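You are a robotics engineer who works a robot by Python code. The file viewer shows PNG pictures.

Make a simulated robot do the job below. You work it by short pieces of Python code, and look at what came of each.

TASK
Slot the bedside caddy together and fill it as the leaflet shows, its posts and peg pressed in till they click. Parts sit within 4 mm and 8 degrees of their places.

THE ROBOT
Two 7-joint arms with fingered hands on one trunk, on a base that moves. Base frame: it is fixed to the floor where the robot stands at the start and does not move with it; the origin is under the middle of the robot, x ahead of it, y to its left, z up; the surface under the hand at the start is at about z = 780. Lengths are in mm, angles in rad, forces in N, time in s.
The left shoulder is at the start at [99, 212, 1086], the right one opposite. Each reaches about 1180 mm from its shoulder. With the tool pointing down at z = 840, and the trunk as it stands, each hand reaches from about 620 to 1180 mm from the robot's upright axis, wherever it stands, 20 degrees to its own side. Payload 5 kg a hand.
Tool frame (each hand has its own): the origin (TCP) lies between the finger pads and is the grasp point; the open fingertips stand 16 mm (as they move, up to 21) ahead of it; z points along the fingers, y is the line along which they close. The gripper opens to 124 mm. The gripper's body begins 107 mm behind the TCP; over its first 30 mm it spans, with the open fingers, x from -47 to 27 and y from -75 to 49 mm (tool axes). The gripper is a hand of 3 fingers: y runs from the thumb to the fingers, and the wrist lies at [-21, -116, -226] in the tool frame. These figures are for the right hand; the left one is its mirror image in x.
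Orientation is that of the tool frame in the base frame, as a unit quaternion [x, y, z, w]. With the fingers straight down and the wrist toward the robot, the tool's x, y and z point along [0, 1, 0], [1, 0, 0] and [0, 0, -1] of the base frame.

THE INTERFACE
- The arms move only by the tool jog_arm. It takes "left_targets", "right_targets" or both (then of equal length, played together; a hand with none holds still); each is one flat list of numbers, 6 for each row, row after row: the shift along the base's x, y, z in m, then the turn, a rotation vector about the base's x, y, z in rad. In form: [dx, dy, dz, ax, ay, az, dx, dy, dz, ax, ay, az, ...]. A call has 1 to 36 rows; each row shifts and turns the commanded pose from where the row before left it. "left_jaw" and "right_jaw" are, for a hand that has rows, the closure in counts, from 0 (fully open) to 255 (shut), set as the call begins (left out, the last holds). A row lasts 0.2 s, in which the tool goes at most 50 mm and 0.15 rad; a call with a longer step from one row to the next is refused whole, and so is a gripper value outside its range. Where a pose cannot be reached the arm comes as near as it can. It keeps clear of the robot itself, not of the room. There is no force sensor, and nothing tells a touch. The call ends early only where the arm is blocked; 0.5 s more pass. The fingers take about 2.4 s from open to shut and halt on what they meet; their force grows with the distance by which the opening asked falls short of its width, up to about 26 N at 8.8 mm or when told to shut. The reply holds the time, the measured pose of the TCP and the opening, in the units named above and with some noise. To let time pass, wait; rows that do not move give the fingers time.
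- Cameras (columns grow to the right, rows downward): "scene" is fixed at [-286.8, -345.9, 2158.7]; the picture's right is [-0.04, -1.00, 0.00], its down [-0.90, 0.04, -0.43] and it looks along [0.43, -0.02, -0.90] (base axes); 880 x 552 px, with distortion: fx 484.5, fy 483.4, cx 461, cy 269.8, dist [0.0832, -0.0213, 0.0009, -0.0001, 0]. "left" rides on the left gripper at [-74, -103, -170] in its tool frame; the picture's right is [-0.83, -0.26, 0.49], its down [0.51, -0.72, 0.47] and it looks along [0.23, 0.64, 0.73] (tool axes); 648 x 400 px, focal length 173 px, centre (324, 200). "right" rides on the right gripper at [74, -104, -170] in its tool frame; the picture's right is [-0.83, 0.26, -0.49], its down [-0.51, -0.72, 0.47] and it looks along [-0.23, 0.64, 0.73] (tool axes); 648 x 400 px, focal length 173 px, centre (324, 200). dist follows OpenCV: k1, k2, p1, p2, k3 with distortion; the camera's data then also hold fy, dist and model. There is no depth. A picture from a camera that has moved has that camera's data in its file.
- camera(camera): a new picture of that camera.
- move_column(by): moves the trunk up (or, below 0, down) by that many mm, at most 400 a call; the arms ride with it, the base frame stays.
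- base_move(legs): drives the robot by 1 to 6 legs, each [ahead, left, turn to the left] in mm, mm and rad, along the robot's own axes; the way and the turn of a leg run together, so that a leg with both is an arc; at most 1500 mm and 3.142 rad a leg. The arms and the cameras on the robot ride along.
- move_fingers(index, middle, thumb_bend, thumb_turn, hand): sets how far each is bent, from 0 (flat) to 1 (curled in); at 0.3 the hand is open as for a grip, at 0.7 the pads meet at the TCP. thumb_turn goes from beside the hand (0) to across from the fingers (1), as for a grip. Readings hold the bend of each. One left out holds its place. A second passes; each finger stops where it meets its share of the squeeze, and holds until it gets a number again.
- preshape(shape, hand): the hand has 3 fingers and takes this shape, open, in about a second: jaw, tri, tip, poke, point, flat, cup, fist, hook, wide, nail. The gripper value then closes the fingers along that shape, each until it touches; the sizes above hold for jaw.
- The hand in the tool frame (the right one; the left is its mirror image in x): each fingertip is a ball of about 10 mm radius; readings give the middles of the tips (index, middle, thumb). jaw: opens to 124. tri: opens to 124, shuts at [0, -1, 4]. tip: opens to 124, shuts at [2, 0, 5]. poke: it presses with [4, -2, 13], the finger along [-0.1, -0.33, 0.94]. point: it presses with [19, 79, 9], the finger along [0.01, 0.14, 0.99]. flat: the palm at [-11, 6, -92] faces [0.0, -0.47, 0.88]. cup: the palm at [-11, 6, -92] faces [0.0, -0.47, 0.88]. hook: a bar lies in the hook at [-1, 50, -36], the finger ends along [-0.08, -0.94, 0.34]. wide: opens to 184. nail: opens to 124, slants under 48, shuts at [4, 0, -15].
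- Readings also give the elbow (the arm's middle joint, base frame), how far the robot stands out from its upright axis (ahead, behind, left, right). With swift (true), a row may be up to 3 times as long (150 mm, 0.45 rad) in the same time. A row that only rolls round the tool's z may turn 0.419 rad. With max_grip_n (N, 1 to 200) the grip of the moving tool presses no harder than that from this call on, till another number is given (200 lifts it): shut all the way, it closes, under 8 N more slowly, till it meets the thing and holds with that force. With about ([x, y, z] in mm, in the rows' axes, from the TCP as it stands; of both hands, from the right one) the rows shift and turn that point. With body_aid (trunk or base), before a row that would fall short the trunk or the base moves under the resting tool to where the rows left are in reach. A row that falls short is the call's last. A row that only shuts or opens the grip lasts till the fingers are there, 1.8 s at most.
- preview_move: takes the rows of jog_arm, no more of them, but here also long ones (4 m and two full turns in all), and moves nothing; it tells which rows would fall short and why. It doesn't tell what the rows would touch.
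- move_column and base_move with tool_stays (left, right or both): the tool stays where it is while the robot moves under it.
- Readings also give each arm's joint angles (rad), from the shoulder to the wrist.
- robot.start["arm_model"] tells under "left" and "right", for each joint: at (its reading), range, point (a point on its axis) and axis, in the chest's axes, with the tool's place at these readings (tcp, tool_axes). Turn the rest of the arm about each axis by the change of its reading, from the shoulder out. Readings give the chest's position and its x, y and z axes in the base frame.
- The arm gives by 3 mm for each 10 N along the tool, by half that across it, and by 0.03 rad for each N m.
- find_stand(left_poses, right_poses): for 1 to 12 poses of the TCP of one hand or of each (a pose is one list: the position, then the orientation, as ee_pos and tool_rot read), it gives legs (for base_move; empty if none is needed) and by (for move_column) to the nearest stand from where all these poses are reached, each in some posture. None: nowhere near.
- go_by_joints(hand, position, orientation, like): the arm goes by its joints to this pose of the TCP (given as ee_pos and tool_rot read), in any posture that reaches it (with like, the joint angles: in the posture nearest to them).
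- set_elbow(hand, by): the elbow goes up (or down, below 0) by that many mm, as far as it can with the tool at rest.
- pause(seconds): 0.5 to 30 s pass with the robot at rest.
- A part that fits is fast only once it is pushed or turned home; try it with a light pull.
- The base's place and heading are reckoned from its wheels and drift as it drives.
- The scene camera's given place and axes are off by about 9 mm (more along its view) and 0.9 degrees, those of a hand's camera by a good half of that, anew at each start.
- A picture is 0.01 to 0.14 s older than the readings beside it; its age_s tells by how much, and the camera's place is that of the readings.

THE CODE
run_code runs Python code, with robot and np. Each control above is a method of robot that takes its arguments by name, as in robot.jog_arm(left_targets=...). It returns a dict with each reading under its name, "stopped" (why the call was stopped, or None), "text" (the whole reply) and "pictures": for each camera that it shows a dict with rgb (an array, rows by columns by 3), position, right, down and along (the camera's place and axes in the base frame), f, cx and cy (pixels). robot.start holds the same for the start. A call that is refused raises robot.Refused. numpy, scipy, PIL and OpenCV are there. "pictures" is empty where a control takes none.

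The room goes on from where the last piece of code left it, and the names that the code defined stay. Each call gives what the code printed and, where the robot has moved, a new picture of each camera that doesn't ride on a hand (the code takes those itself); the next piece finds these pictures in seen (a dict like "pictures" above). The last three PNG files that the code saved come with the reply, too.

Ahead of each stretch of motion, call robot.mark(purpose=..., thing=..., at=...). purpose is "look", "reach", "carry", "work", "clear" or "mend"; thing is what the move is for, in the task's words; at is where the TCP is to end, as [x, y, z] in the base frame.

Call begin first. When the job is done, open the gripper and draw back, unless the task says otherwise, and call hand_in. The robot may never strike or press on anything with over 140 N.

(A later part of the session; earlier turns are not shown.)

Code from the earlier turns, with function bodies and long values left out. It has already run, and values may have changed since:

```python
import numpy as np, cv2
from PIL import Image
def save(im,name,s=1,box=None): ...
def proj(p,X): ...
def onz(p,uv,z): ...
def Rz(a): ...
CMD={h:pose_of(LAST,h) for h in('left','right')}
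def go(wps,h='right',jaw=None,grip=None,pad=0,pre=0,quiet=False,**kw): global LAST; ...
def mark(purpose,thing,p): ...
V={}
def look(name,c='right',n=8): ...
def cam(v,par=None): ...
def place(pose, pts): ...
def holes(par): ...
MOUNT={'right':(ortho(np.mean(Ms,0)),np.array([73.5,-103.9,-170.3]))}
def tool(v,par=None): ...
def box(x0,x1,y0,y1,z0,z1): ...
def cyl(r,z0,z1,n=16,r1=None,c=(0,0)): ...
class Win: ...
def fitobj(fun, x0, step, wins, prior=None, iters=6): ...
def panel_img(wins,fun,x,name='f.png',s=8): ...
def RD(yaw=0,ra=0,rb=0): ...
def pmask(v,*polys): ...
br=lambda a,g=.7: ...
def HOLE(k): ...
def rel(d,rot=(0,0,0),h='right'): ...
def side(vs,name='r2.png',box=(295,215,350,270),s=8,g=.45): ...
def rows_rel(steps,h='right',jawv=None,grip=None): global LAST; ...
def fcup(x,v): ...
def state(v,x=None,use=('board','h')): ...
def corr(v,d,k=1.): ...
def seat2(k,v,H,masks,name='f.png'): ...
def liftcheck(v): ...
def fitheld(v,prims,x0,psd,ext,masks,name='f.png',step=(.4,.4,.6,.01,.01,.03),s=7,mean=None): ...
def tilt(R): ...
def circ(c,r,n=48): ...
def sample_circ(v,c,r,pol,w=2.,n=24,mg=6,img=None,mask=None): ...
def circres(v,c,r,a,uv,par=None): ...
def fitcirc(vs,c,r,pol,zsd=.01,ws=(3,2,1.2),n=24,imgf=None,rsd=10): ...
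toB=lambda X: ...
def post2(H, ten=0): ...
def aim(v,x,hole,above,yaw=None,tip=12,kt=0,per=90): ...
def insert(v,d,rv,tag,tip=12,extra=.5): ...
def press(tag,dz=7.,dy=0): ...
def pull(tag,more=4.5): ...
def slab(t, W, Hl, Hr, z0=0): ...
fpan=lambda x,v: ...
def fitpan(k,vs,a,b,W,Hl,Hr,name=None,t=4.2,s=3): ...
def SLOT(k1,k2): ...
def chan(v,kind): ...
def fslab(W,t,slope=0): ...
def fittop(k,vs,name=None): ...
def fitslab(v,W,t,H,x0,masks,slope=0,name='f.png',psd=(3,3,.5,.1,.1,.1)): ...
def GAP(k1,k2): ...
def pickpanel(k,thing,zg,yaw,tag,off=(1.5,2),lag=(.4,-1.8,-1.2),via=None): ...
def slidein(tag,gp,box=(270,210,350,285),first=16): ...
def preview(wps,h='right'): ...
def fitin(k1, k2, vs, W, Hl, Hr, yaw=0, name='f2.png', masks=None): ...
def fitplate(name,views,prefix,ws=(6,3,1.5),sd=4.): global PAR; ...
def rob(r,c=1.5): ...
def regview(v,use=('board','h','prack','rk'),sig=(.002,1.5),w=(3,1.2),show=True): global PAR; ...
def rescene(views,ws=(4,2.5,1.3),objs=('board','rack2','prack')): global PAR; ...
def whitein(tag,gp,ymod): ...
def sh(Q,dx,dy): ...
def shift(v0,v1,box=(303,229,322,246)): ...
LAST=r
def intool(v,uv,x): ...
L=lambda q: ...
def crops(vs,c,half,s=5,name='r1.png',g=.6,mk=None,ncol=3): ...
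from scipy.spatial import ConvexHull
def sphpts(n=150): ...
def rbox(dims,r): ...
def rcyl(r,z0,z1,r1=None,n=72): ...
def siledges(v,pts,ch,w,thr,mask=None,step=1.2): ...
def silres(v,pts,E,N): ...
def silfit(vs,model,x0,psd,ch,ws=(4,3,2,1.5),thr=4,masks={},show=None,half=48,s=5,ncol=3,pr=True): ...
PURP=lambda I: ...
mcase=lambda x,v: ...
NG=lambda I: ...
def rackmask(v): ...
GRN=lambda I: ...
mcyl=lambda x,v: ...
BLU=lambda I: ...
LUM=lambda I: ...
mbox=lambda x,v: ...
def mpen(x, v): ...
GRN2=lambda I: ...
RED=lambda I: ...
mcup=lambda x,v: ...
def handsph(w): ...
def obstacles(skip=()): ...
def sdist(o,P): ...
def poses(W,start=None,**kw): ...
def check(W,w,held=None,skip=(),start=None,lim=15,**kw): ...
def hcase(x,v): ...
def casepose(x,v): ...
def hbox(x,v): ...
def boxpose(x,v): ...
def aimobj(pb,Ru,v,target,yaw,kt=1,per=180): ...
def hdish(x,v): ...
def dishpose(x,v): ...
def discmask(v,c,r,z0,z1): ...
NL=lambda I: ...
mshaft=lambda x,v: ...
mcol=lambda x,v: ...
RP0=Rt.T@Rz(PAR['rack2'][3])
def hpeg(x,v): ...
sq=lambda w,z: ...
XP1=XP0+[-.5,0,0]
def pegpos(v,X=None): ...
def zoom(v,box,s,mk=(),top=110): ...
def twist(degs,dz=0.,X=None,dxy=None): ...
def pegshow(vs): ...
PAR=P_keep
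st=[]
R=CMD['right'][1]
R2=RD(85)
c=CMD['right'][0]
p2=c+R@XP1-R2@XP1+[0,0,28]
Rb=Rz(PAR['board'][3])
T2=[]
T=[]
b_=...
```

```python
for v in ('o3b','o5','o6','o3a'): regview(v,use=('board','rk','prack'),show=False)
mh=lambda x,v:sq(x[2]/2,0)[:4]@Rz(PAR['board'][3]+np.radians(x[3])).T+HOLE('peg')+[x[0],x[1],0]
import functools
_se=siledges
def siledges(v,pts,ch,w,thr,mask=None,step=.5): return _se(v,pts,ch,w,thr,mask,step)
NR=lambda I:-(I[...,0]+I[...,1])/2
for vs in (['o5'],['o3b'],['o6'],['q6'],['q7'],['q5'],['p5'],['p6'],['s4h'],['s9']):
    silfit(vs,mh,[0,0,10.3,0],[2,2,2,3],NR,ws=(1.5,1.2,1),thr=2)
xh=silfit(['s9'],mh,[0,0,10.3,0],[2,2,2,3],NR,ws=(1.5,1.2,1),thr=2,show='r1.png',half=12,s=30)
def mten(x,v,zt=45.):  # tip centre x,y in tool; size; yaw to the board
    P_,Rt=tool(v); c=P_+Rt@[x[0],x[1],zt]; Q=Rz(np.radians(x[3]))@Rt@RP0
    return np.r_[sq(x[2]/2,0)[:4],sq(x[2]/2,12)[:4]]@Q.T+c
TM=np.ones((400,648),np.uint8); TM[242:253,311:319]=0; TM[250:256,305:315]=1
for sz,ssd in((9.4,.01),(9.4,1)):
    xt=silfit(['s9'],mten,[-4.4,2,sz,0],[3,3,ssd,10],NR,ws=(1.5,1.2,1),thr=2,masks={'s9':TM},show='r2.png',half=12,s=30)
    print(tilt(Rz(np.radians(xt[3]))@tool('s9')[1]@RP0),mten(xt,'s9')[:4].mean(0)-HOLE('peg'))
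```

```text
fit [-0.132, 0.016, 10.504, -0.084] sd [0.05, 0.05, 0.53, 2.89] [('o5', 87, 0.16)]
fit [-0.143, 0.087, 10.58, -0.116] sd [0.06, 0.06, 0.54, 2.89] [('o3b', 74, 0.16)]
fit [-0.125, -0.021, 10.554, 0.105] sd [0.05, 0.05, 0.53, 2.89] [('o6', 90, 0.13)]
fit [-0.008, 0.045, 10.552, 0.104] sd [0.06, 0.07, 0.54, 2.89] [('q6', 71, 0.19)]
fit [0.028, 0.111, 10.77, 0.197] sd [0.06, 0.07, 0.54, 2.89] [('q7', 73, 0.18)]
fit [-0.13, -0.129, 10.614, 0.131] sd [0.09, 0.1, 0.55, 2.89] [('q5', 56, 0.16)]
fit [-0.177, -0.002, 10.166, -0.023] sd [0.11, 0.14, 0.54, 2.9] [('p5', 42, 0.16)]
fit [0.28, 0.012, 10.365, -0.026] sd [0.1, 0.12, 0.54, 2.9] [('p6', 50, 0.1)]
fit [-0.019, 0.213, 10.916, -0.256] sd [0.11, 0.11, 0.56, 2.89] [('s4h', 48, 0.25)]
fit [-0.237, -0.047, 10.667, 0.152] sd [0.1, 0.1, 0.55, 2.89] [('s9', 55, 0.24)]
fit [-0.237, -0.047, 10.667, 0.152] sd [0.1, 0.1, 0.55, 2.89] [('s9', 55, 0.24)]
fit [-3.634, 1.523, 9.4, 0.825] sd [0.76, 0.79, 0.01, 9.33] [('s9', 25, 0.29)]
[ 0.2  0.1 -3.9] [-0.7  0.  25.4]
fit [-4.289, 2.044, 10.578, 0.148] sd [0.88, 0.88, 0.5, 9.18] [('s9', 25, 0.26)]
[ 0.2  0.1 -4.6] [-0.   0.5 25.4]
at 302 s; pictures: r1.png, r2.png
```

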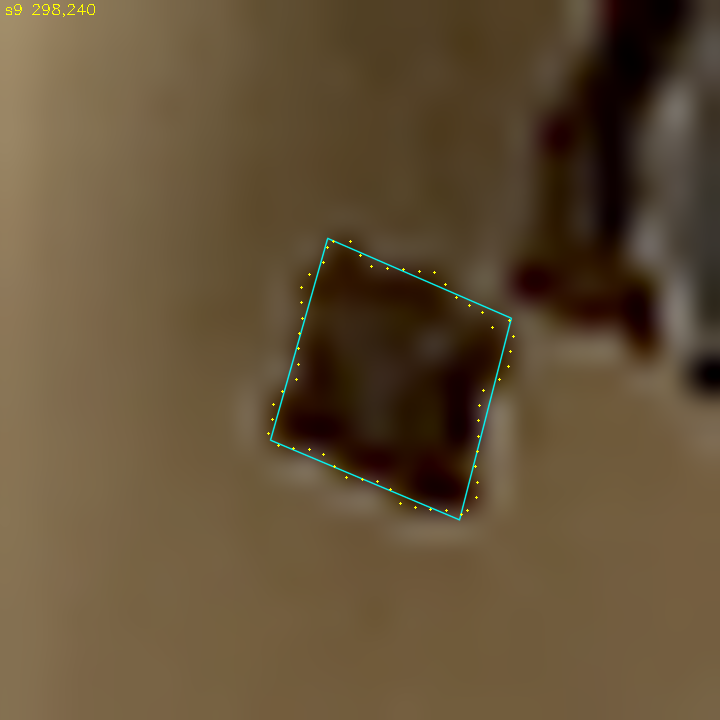

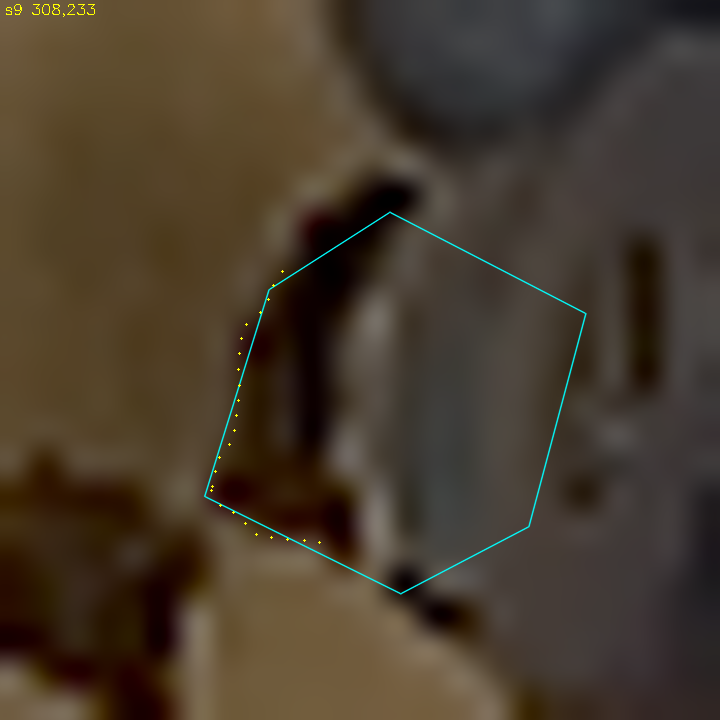

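```python
def silres(v,pts,E,N):
    U=proj(cam(v),pts); Hh=U[ConvexHull(U).vertices]; T_=np.roll(Hh,-1,0)-Hh; T_/=np.linalg.norm(T_,axis=1)[:,None]+1e-12; Nn=np.c_[T_[:,1],-T_[:,0]]
    return ((E@Nn.T)-(Hh*Nn).sum(1)).max(1) if len(E) else np.zeros(0)
for vs in (['o5'],['q6'],['s9']): silfit(vs,mh,[0,0,10.3,0],[2,2,2,10],NR,ws=(1.5,1.2,1),thr=2)
TM=np.ones((400,648),np.uint8); TM[244:253,311:319]=0; TM[250:256,305:314]=1
for sz,ssd in((9.4,.01),(10,.01)):
    xt=silfit(['s9'],mten,[-4,2,sz,4],[3,3,ssd,20],NR,ws=(1.5,1.2,1),thr=2,masks={'s9':TM},show='r2.png',half=12,s=30)
    print(tilt(Rz(np.radians(xt[3]))@tool('s9')[1]@RP0),mten(xt,'s9')[:4].mean(0)-HOLE('peg'))
def ften(x,v):
    P_,Rt=tool(v); return [box(-x[4]/2,x[4]/2,-x[4]/2,x[4]/2,0,x[5]),cyl(8.7,x[5],x[5]+3,n=24)],P_+Rt@x[:3],Rz(x[3])@Rt@RP0
THM=pmask('s9',[[323,238],[321,240],[319.5,243],[318.6,246],[318.6,249],[319.5,252],[321,256],[345,256],[345,225],[319,225],[319,236]],[[305,248],[313,249],[313.5,252],[313,258],[305,258]])
for ph in (0,.15):
    x=np.array([-3.8,1.7,45,ph,9.4,12]); wins=[Win('s9',*ften(x,'s9'),ext=[(-9,9),(-9,9),(0,15)],mask=THM,pad=4)]
    y,sd=fitobj(ften,x,[.3,.3,0,.04,0,.5],wins,prior=(x.copy(),np.array([2,2,1,.4,1,1.5])),iters=14); print(y.round(2).tolist(),np.degrees(y[3]),sd.round(2).tolist())
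panel_img(wins,ften,y,'r1.png',14)
```

```text
fit [-0.142, 0.027, 10.538, -0.551] sd [0.05, 0.05, 0.07, 0.63] [('o5', 88, 0.15)]
fit [-0.014, 0.048, 10.563, -0.359] sd [0.06, 0.07, 0.09, 0.85] [('q6', 71, 0.18)]
fit [-0.247, -0.039, 10.732, -0.387] sd [0.1, 0.1, 0.14, 1.31] [('s9', 55, 0.22)]
fit [-3.688, 1.502, 9.4, 5.619] sd [0.14, 0.18, 0.01, 2.73] [('s9', 20, 0.19)]
[0.2 0.1 0.9] [-0.7  0.  25.4]
fit [-3.937, 1.856, 10.0, 6.613] sd [0.14, 0.18, 0.01, 2.74] [('s9', 20, 0.21)]
[0.2 0.1 1.9] [-0.4  0.3 25.4]
[-3.58, 1.46, 45.0, 0.1, 9.4, 11.41] 5.761342284524619 [0.28, 0.24, 0.0, 0.09, 0.0, 0.74]
[-3.61, 1.44, 45.0, 0.09, 9.4, 11.4] 5.340781143854509 [0.29, 0.29, 0.0, 0.07, 0.0, 0.78]
at 302 s; pictures: r2.png, r1.png
```

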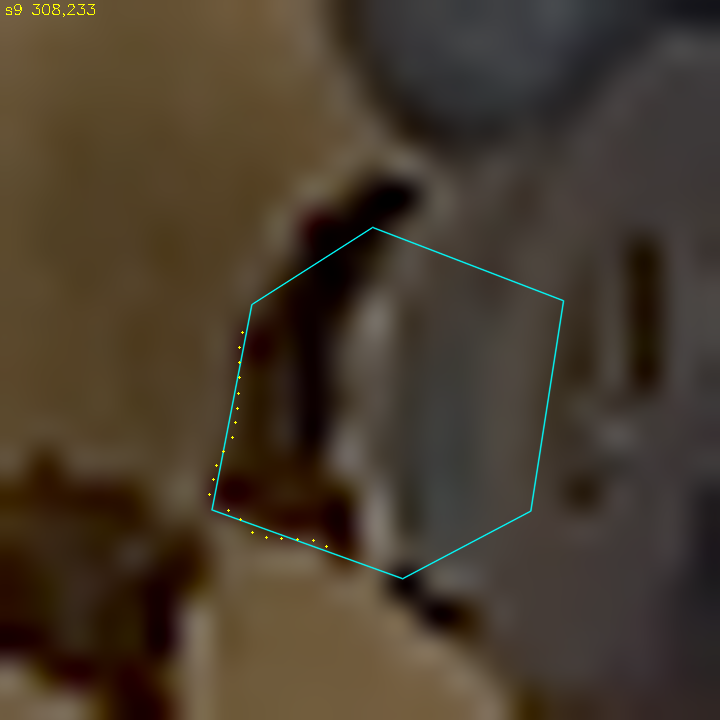

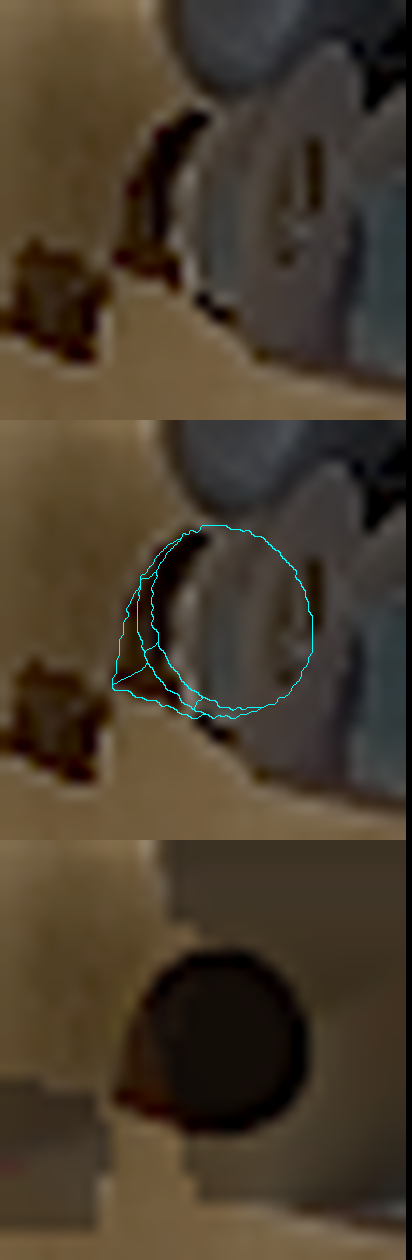

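```python
XT=np.array([-3.7,1.6,45.]); YT=5.6
def tenaim(v,above):
    P_,Rt=tool(v); yaw=tilt(Rz(np.radians(YT))@Rt@RP0)[2]; dy=np.degrees(PAR['board'][3])-yaw
    d=HOLE('peg')+[-.1,0,above]-(P_+Rz(np.radians(dy))@Rt@XT); print('aim',d.round(2).tolist(),round(dy,1)); return d,dy
d,dy=tenaim('s9',2.2)
mark('mend','peg',CMD['right'][0]+d)
r=go([rel(d,(0,0,dy))],vmax=9,acc=5,vend=3,pad=1); look('s10',n=40); regview('s10',use=('board','h','rk','prack')); print(tool('s10')[0]-CMD['right'][0]); d,dy=tenaim('s10',0)
def tenshow(vs):
    T=[];T2=[]; b_=(308,236,326,258); Rb=Rz(PAR['board'][3])
    for v in vs:
        P_,Rt=tool(v); mk=[(HOLE('peg')+sq(5.3,0)@Rb.T,(0,255,255)),(P_+Rt@XT+sq(4.7,0)@(Rz(np.radians(YT))@Rt@RP0).T,(255,0,255))]
        T.append(zoom(v,b_,20)); T2.append(zoom(v,b_,20,mk))
    Image.fromarray(np.vstack([np.hstack(T),np.hstack(T2)])).save('r1.png')
tenshow(['s9','s10'])
```

```text
aim [0.47, 0.08, -23.16] -2.8
t=303.3 stop=None pos [425.3 -23.2 861.4] dev [-0.2 -3.5 -1.1] rot dev [-0.07, 0.25, 0.24] open 0.0 tips [[8.6, 3.2, 3.6], [-15.6, 10.4, 4.5], [-0.3, -11.1, 2.8]]
s10 view corr [-0.02, -0.11, -0.16] [0.46, 4.34, 0.34] n 97 res 0.11
[ 2.   1.3 -1.5]
aim [0.26, 0.29, -2.51] -0.1
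at 303 s; pictures: scene, r1.png
```

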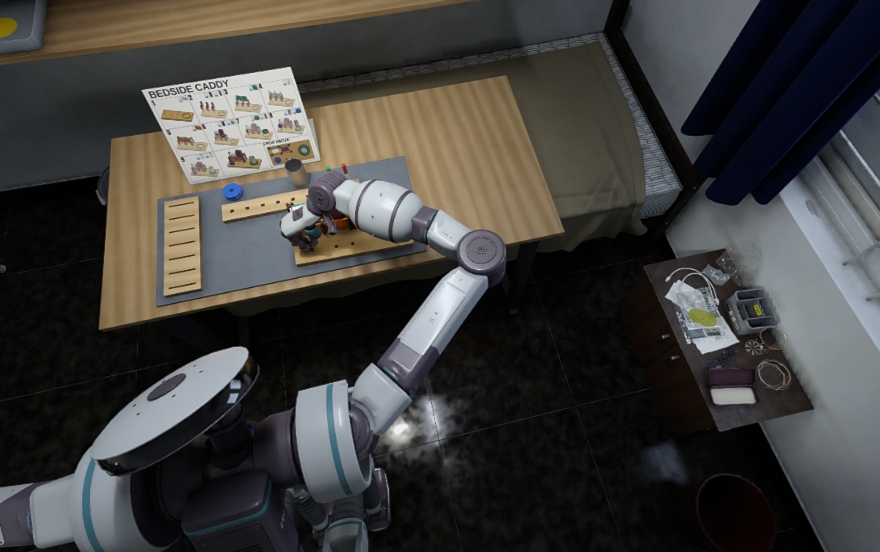

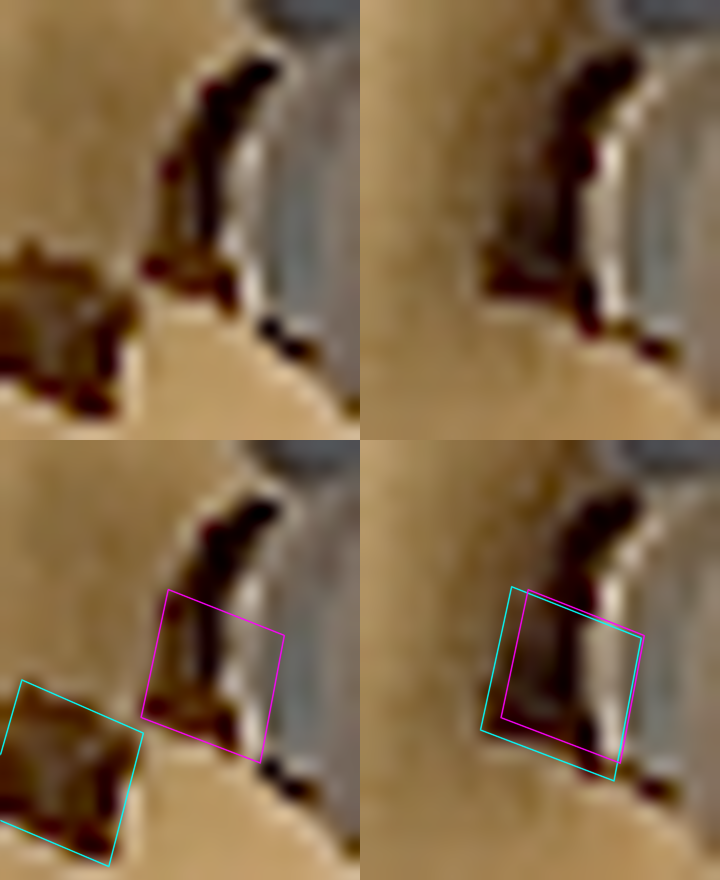

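```python
rows_rel([[.35,.35,-.7],[0,0,-1],[0,0,-1.3],[0,0,-1.5],[0,0,-1.8],[0,0,0]]); look('s11',n=40); regview('s11',use=('board','h','rk','prack')); print(tool('s11')[0]-CMD['right'][0]); d,dy=tenaim('s11',0)
tenshow(['s9','s10','s11']); side(['s10','s11'],box=(300,215,350,270),s=12,g=.4)
```

```text
t=304.6 stop=None pos [424.9 -20.4 857.2] dev [-1.  -1.1  1. ] rot dev [-0.09, 0.13, 0.24] open 0.0 tips [[8.6, 3.2, 3.6], [-15.6, 10.4, 4.5], [-0.3, -11.1, 2.8]]
s11 view corr [-0.01, -0.05, -0.16] [1.12, 4.64, -0.73] n 102 res 0.12
[ 1.2  2.5 -0.2]
aim [0.57, -1.23, 2.44] -0.1
at 305 s; pictures: scene, r1.png, r2.png
```

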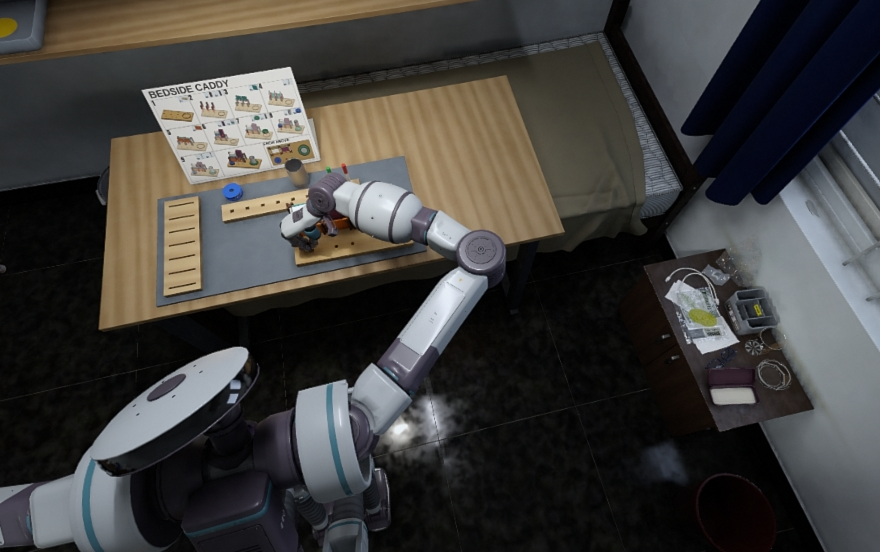

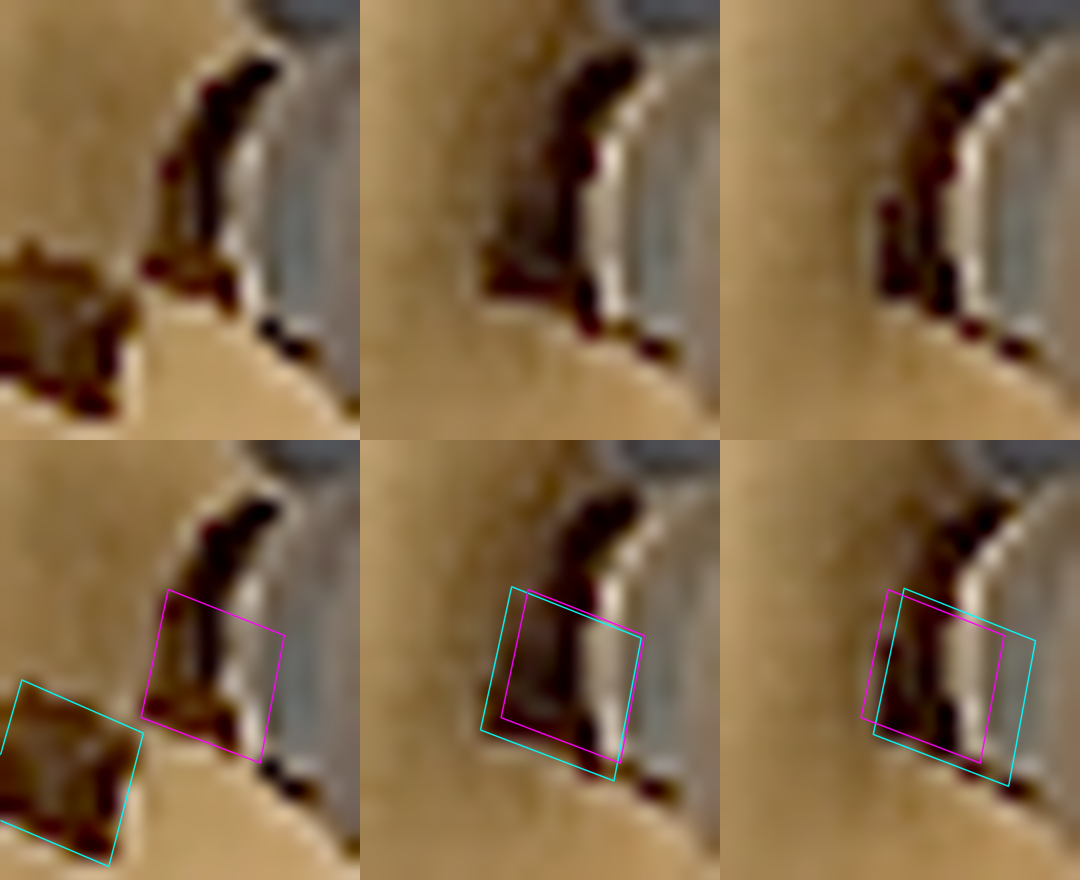

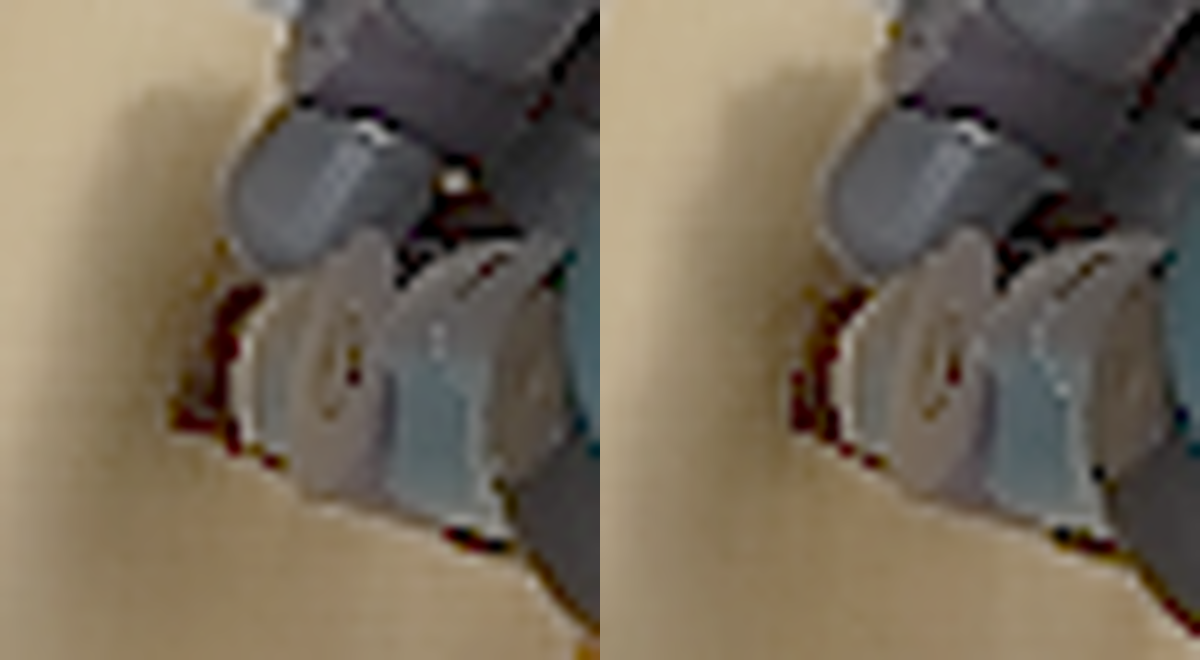

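```python
rows_rel([[.3,-.7,0],[.3,-.8,0],[.2,-.7,0],[0,0,0]]); look('s12',n=40); regview('s12',use=('board','h','rk','prack')); print(tool('s12')[0]-CMD['right'][0]); d,dy=tenaim('s12',0)
tenshow(['s10','s11','s12']); side(['s11','s12'],box=(300,215,350,270),s=12,g=.4)
```

```text
t=305.5 stop=None pos [425.1 -24.4 855.7] dev [-1.6 -2.9 -0.5] rot dev [-0.09, 0.13, 0.24] open 0.0 tips [[8.6, 3.2, 3.6], [-15.6, 10.4, 4.5], [-0.3, -11.1, 2.8]]
s12 view corr [-0.06, -0.17, -0.1] [0.7, 4.73, 0.59] n 105 res 0.13
[ 0.7  2.1 -0.2]
aim [0.24, 1.37, 2.44] -0.1
at 306 s; pictures: scene, r1.png, r2.png
```

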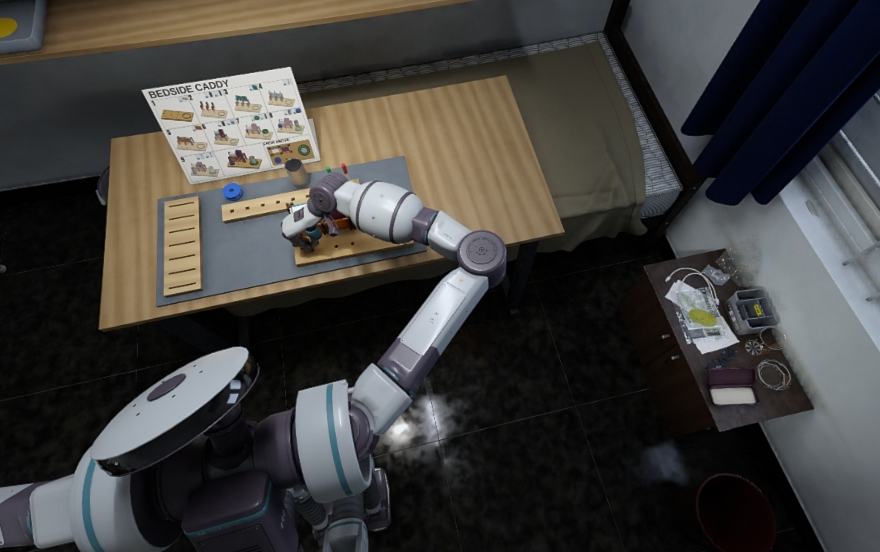

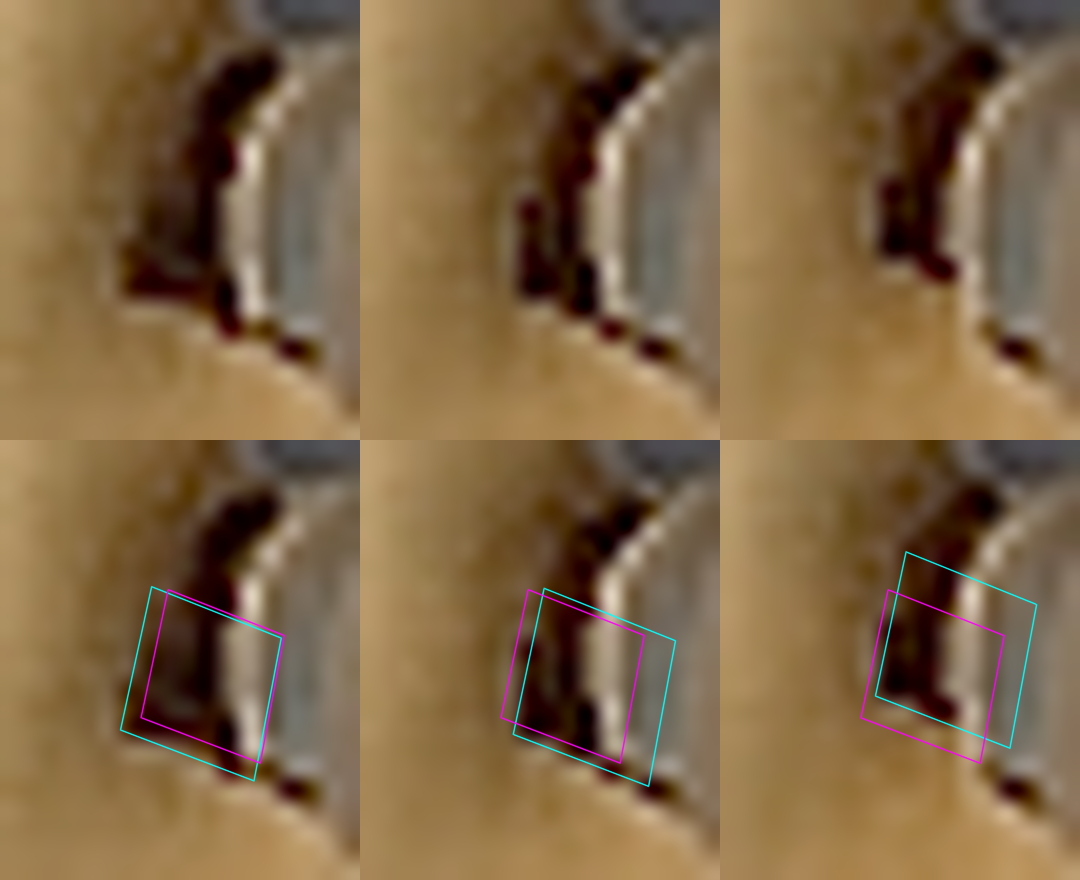

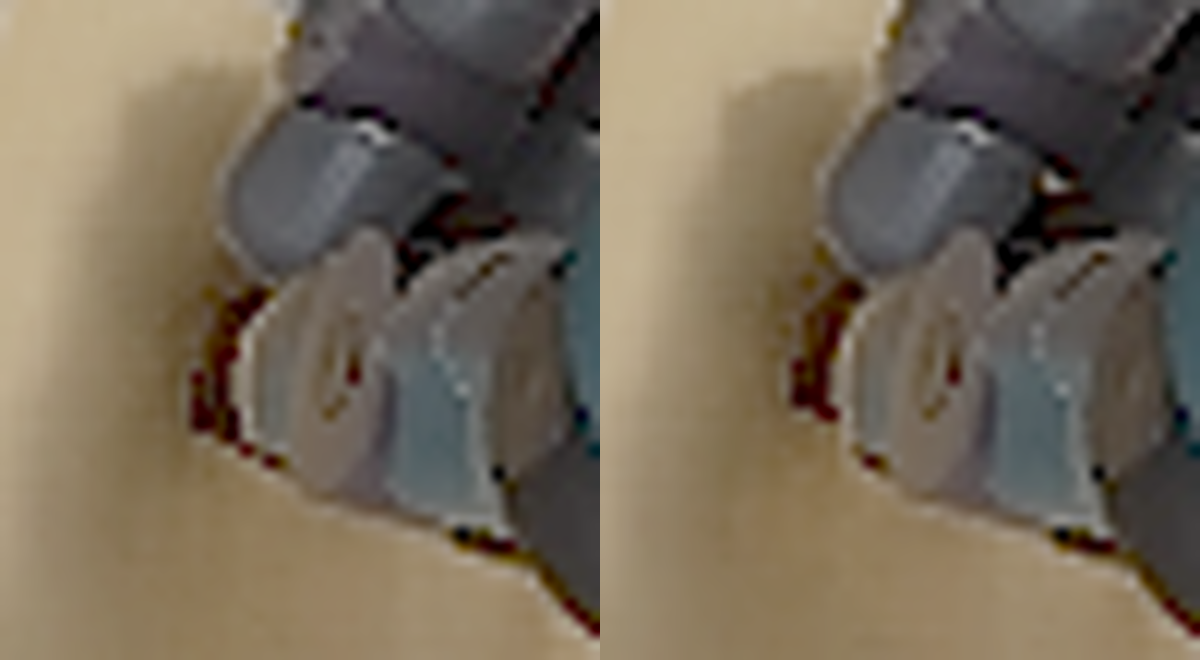

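```python
mark('work','peg',CMD['right'][0]+[0,1,-12])
rows_rel([[.1,1.1,-.5],[0,.2,-1],[0,0,-1.5],[0,0,-1.5],[0,0,0]]); look('s13',n=40); regview('s13',use=('board','h','rk','prack')); print(tool('s13')[0]-CMD['right'][0]); d,dy=tenaim('s13',0)
tenshow(['s9','s10','s12','s13']); side(['s12','s13'],box=(300,215,350,270),s=12,g=.4)
```

```text
t=306.6 stop=None pos [425.7 -22.6 851.8] dev [-1.  -2.4  0.1] rot dev [0.0, 0.0, 0.13] open 0.0 tips [[8.6, 3.2, 3.6], [-15.6, 10.4, 4.5], [-0.3, -11.1, 2.8]]
s13 view corr [0.07, -0.03, -0.09] [1.04, 4.91, -0.57] n 101 res 0.11
[0.8 1.9 1.3]
aim [0.13, 0.25, 5.44] -0.1
at 307 s; pictures: scene, r1.png, r2.png
```

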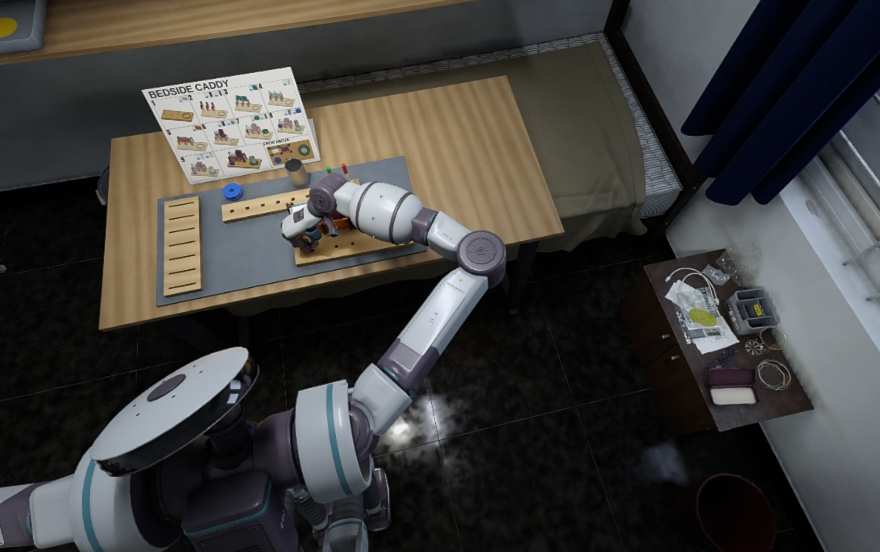

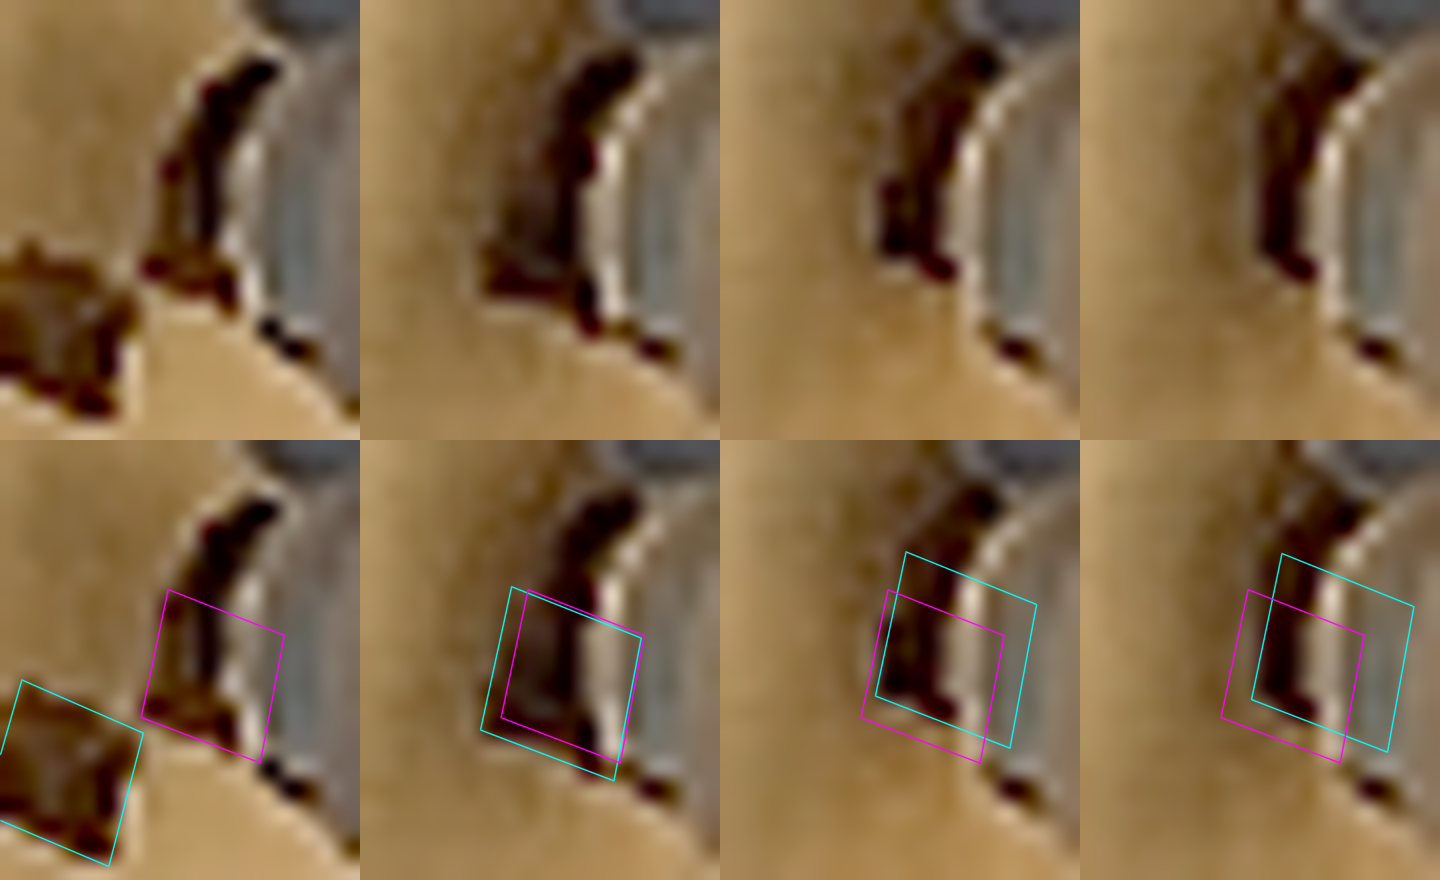

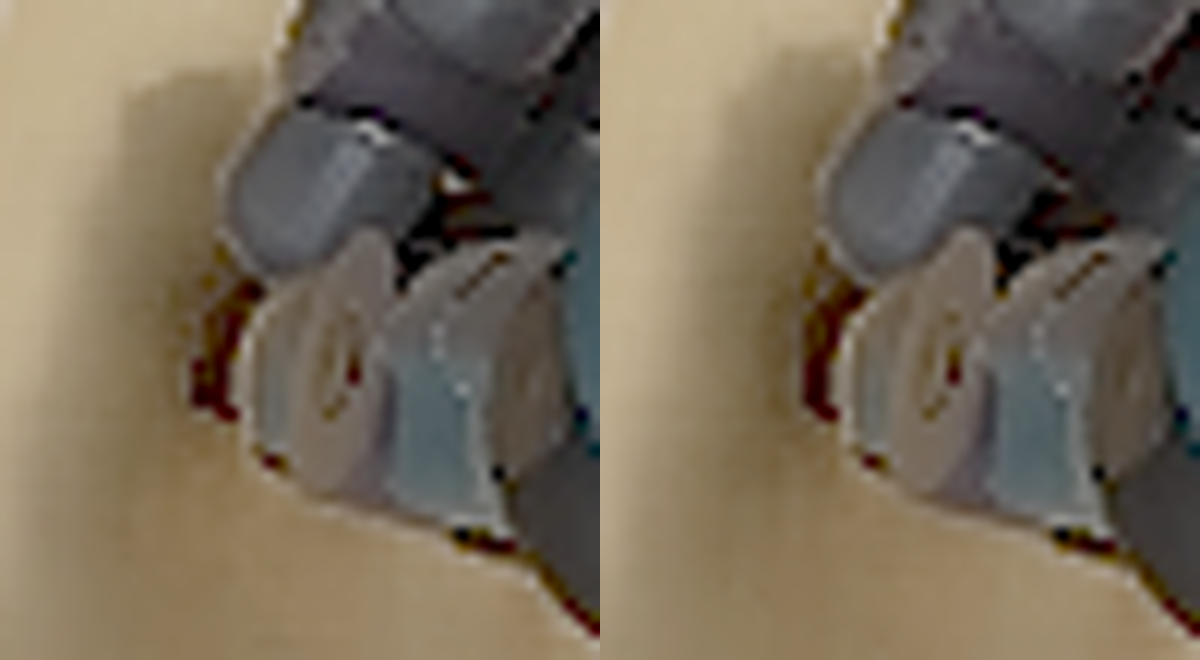

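```python
look('s13h',n=120); PAR['n_s13h']=PAR['n_s13'].copy()
T=[];T2=[];T3=[]
for v in('s3','s4h','s7','s9','s10','s11','s13h'):
    b_=(333,224,349,242); a=V[v]['rgb'][b_[1]:b_[3],b_[0]:b_[2]].astype(float); ch=np.clip((a[...,0]-a[...,2])*(20 if v!='s3' else 8)+60,0,255).astype(np.uint8)
    P_,Rt=tool(v); ring=lambda z:P_+Rt@[-4.3,2.4,z]+rcyl(4.3,0,0)[:73]
    T2.append(cv2.resize(np.dstack([ch]*3),None,fx=13,fy=13,interpolation=cv2.INTER_CUBIC)); T.append(zoom(v,b_,13,top=35)); T3.append(zoom(v,b_,13,[(ring(-5.4),(255,255,0)),(ring(-10.8),(0,255,255)),(ring(-16.2),(255,0,255))],top=35))
Image.fromarray(np.vstack([np.hstack(T),np.hstack(T3),np.hstack(T2)])).save('r1.png')
look('Ss13','scene',60)
Image.fromarray(np.hstack([zoom(v,(300,236,320,254),18,top=200) for v in('Ss4','Ss9','Ss7','Ss13')])).save('r2.png')
print({k:LAST[k] for k in LAST if k.startswith(('left','chest','base','stands','robot'))})
```

```text
{'left_ee_pos': [229.7, 740.2, 1011.5], 'left_tool_rot': [0.634, 0.773, -0.001, 0.0], 'left_opening': 123.7, 'left_shape': 'jaw', 'left_bend': [0.3, 0.3, 0.3, 0.97], 'left_fingertips': [[-9.7, 70.6, 4.0], [16.2, 71.8, 4.5], [-0.2, -72.0, 2.0]], 'left_joint angles': [0.946, 1.333, 0.223, 1.916, 1.319, -1.539, 0.284], 'left_elbow': [-255.6, 756.3, 992.4], 'robot x, y, heading': [-286.7, 62.2, 0.197], 'stands out': [768.0, 298.0, 761.0, 664.0], 'chest position': [-207.4, 75.3, 1094.8], 'chest axes': [[0.7908, 0.1572, -0.5916], [-0.195, 0.9808, -0.0001], [0.5802, 0.1154, 0.8063]]}
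at 307 s; pictures: r1.png, r2.png
```

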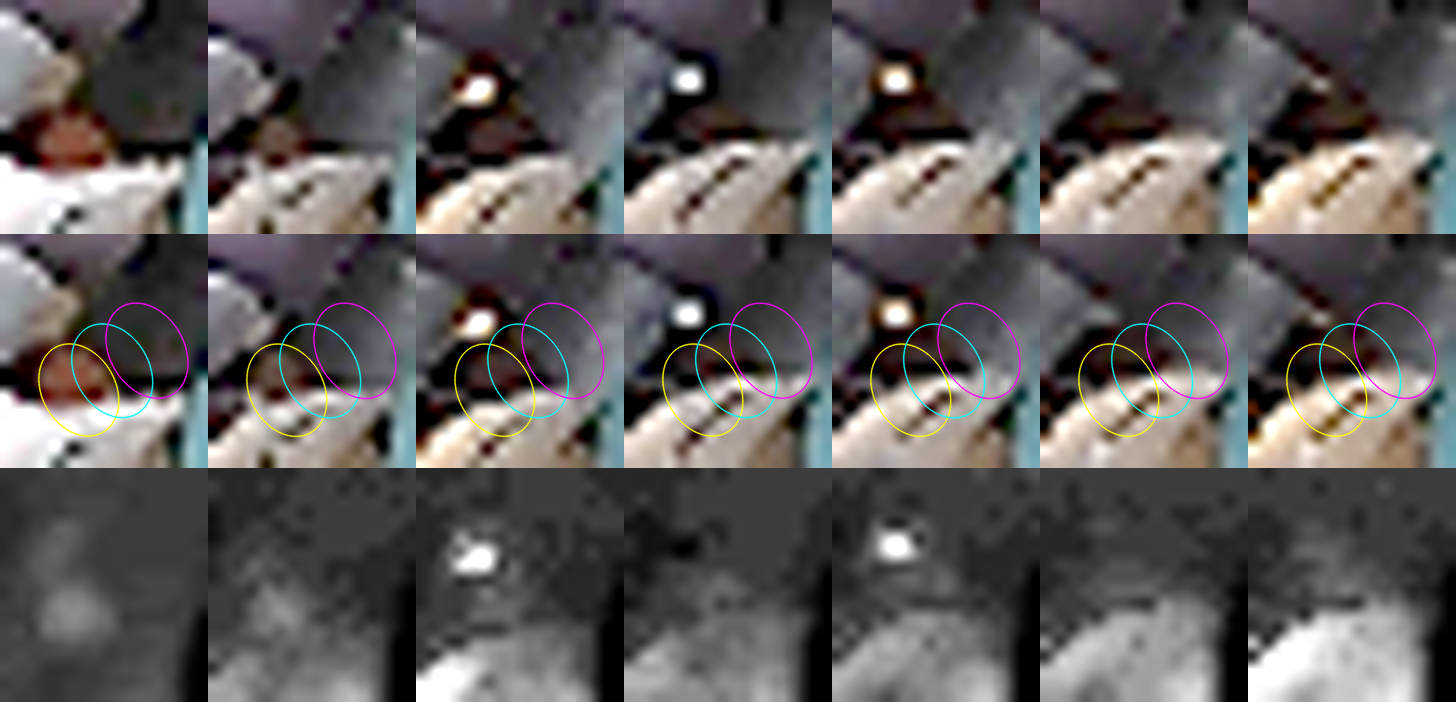

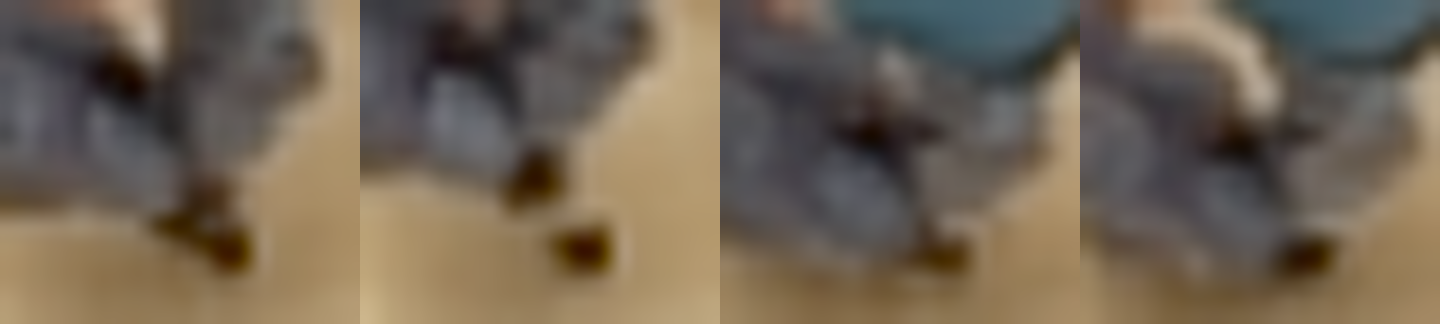

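```python
rows_rel([[0,0,0],[0,0,0],[0,0,-3],[0,0,-3],[0,0,-3],[0,0,0]],jawv=255,grip=14); look('s14',n=40); regview('s14',use=('board','h','rk','prack')); print(tool('s14')[0],tool('s14')[0]-CMD['right'][0]); d,dy=tenaim('s14',0)
def topshow(vs):
    T=[];T3=[]
    for v in vs:
        b_=(312,224,349,256); P_,Rt=tool(v); ring=lambda z:P_+Rt@[-4.3,2.4,z]+rcyl(4.3,0,0)[:73]; H0=HOLE('peg')
        T.append(zoom(v,b_,13,top=50)); T3.append(zoom(v,b_,13,[(H0+rcyl(8.7,0,0)[:73],(0,255,255)),(H0+rcyl(4.3,43.8,43.8)[:73],(255,255,0))],top=50))
    Image.fromarray(np.vstack([np.hstack(T),np.hstack(T3)])).save('r1.png')
topshow(['s13h','s14'])
```

```text
t=308.1 stop=None pos [427.3 -22.3 845. ] dev [ 0.6 -2.1  2.3] rot dev [0.09, -0.13, 0.13] open 0.0 tips [[7.7, 0.3, 3.2], [-15.6, 10.4, 4.5], [0.2, -7.5, 2.2]]
s14 view corr [-0.0, -0.04, -0.13] [1.04, 4.78, 1.19] n 102 res 0.15
[428.4 -18.5 845. ] [1.7 1.7 2.3]
aim [-0.88, 0.39, 13.48] -0.0
at 308 s; pictures: scene, r1.png
```

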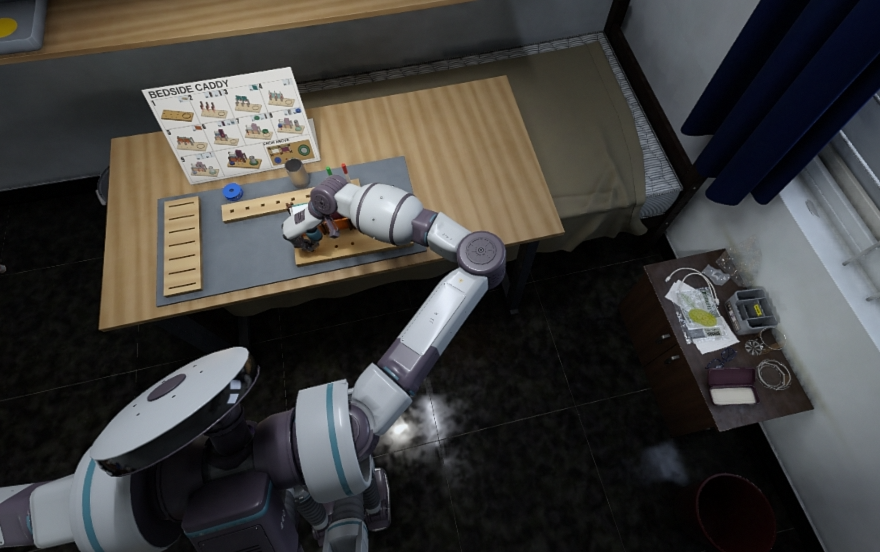

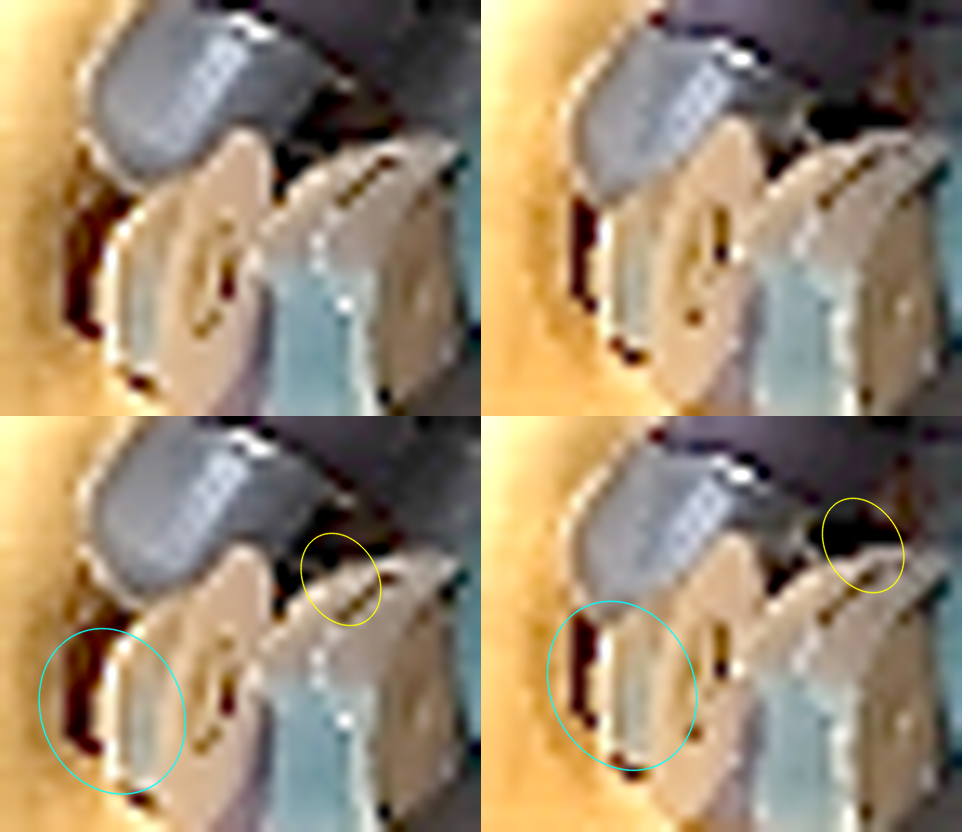

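```python
RLK=RD(-10,0,-55); pLK=np.array([425,185,872.])
cl=pLK+RLK@[-74,-103,-170]; Mm,T_=MOUNT['left']; d_=HOLE('peg')+[0,0,10]-cl; q=Mm@(RLK.T@d_); print(cl,np.linalg.norm(d_),np.degrees(np.arcsin(-d_[2]/np.linalg.norm(d_))),324+173*q[0]/q[2],200+173*q[1]/q[2],q[2])
preview([([400,420,960],RD(-5,0,-30)),(pLK,RLK)],h='left')
save(br(V['Ss13']['rgb']),'r1.png',2,(0,100,600,552))
print(onz(cam('Ss13'),np.array([[100,330],[330,281],[563,234.]]),782))
```

```text
[220.2 130.  875.9] 262.8697699728714 11.504097918228434 494.77924205969873 158.0795124604321 184.3528090918456
every row is in reach
left fingertips at the last pose, as now bent (base frame): [[426.0, 253.0, 926.0], [425.0, 278.0, 930.0], [339.0, 270.0, 813.0]]
[[ 328.8  586.8  782. ]
 [ 325.1  -49.7  782. ]
 [ 310.4 -795.8  782. ]]
at 308 s; pictures: scene, r1.png
```

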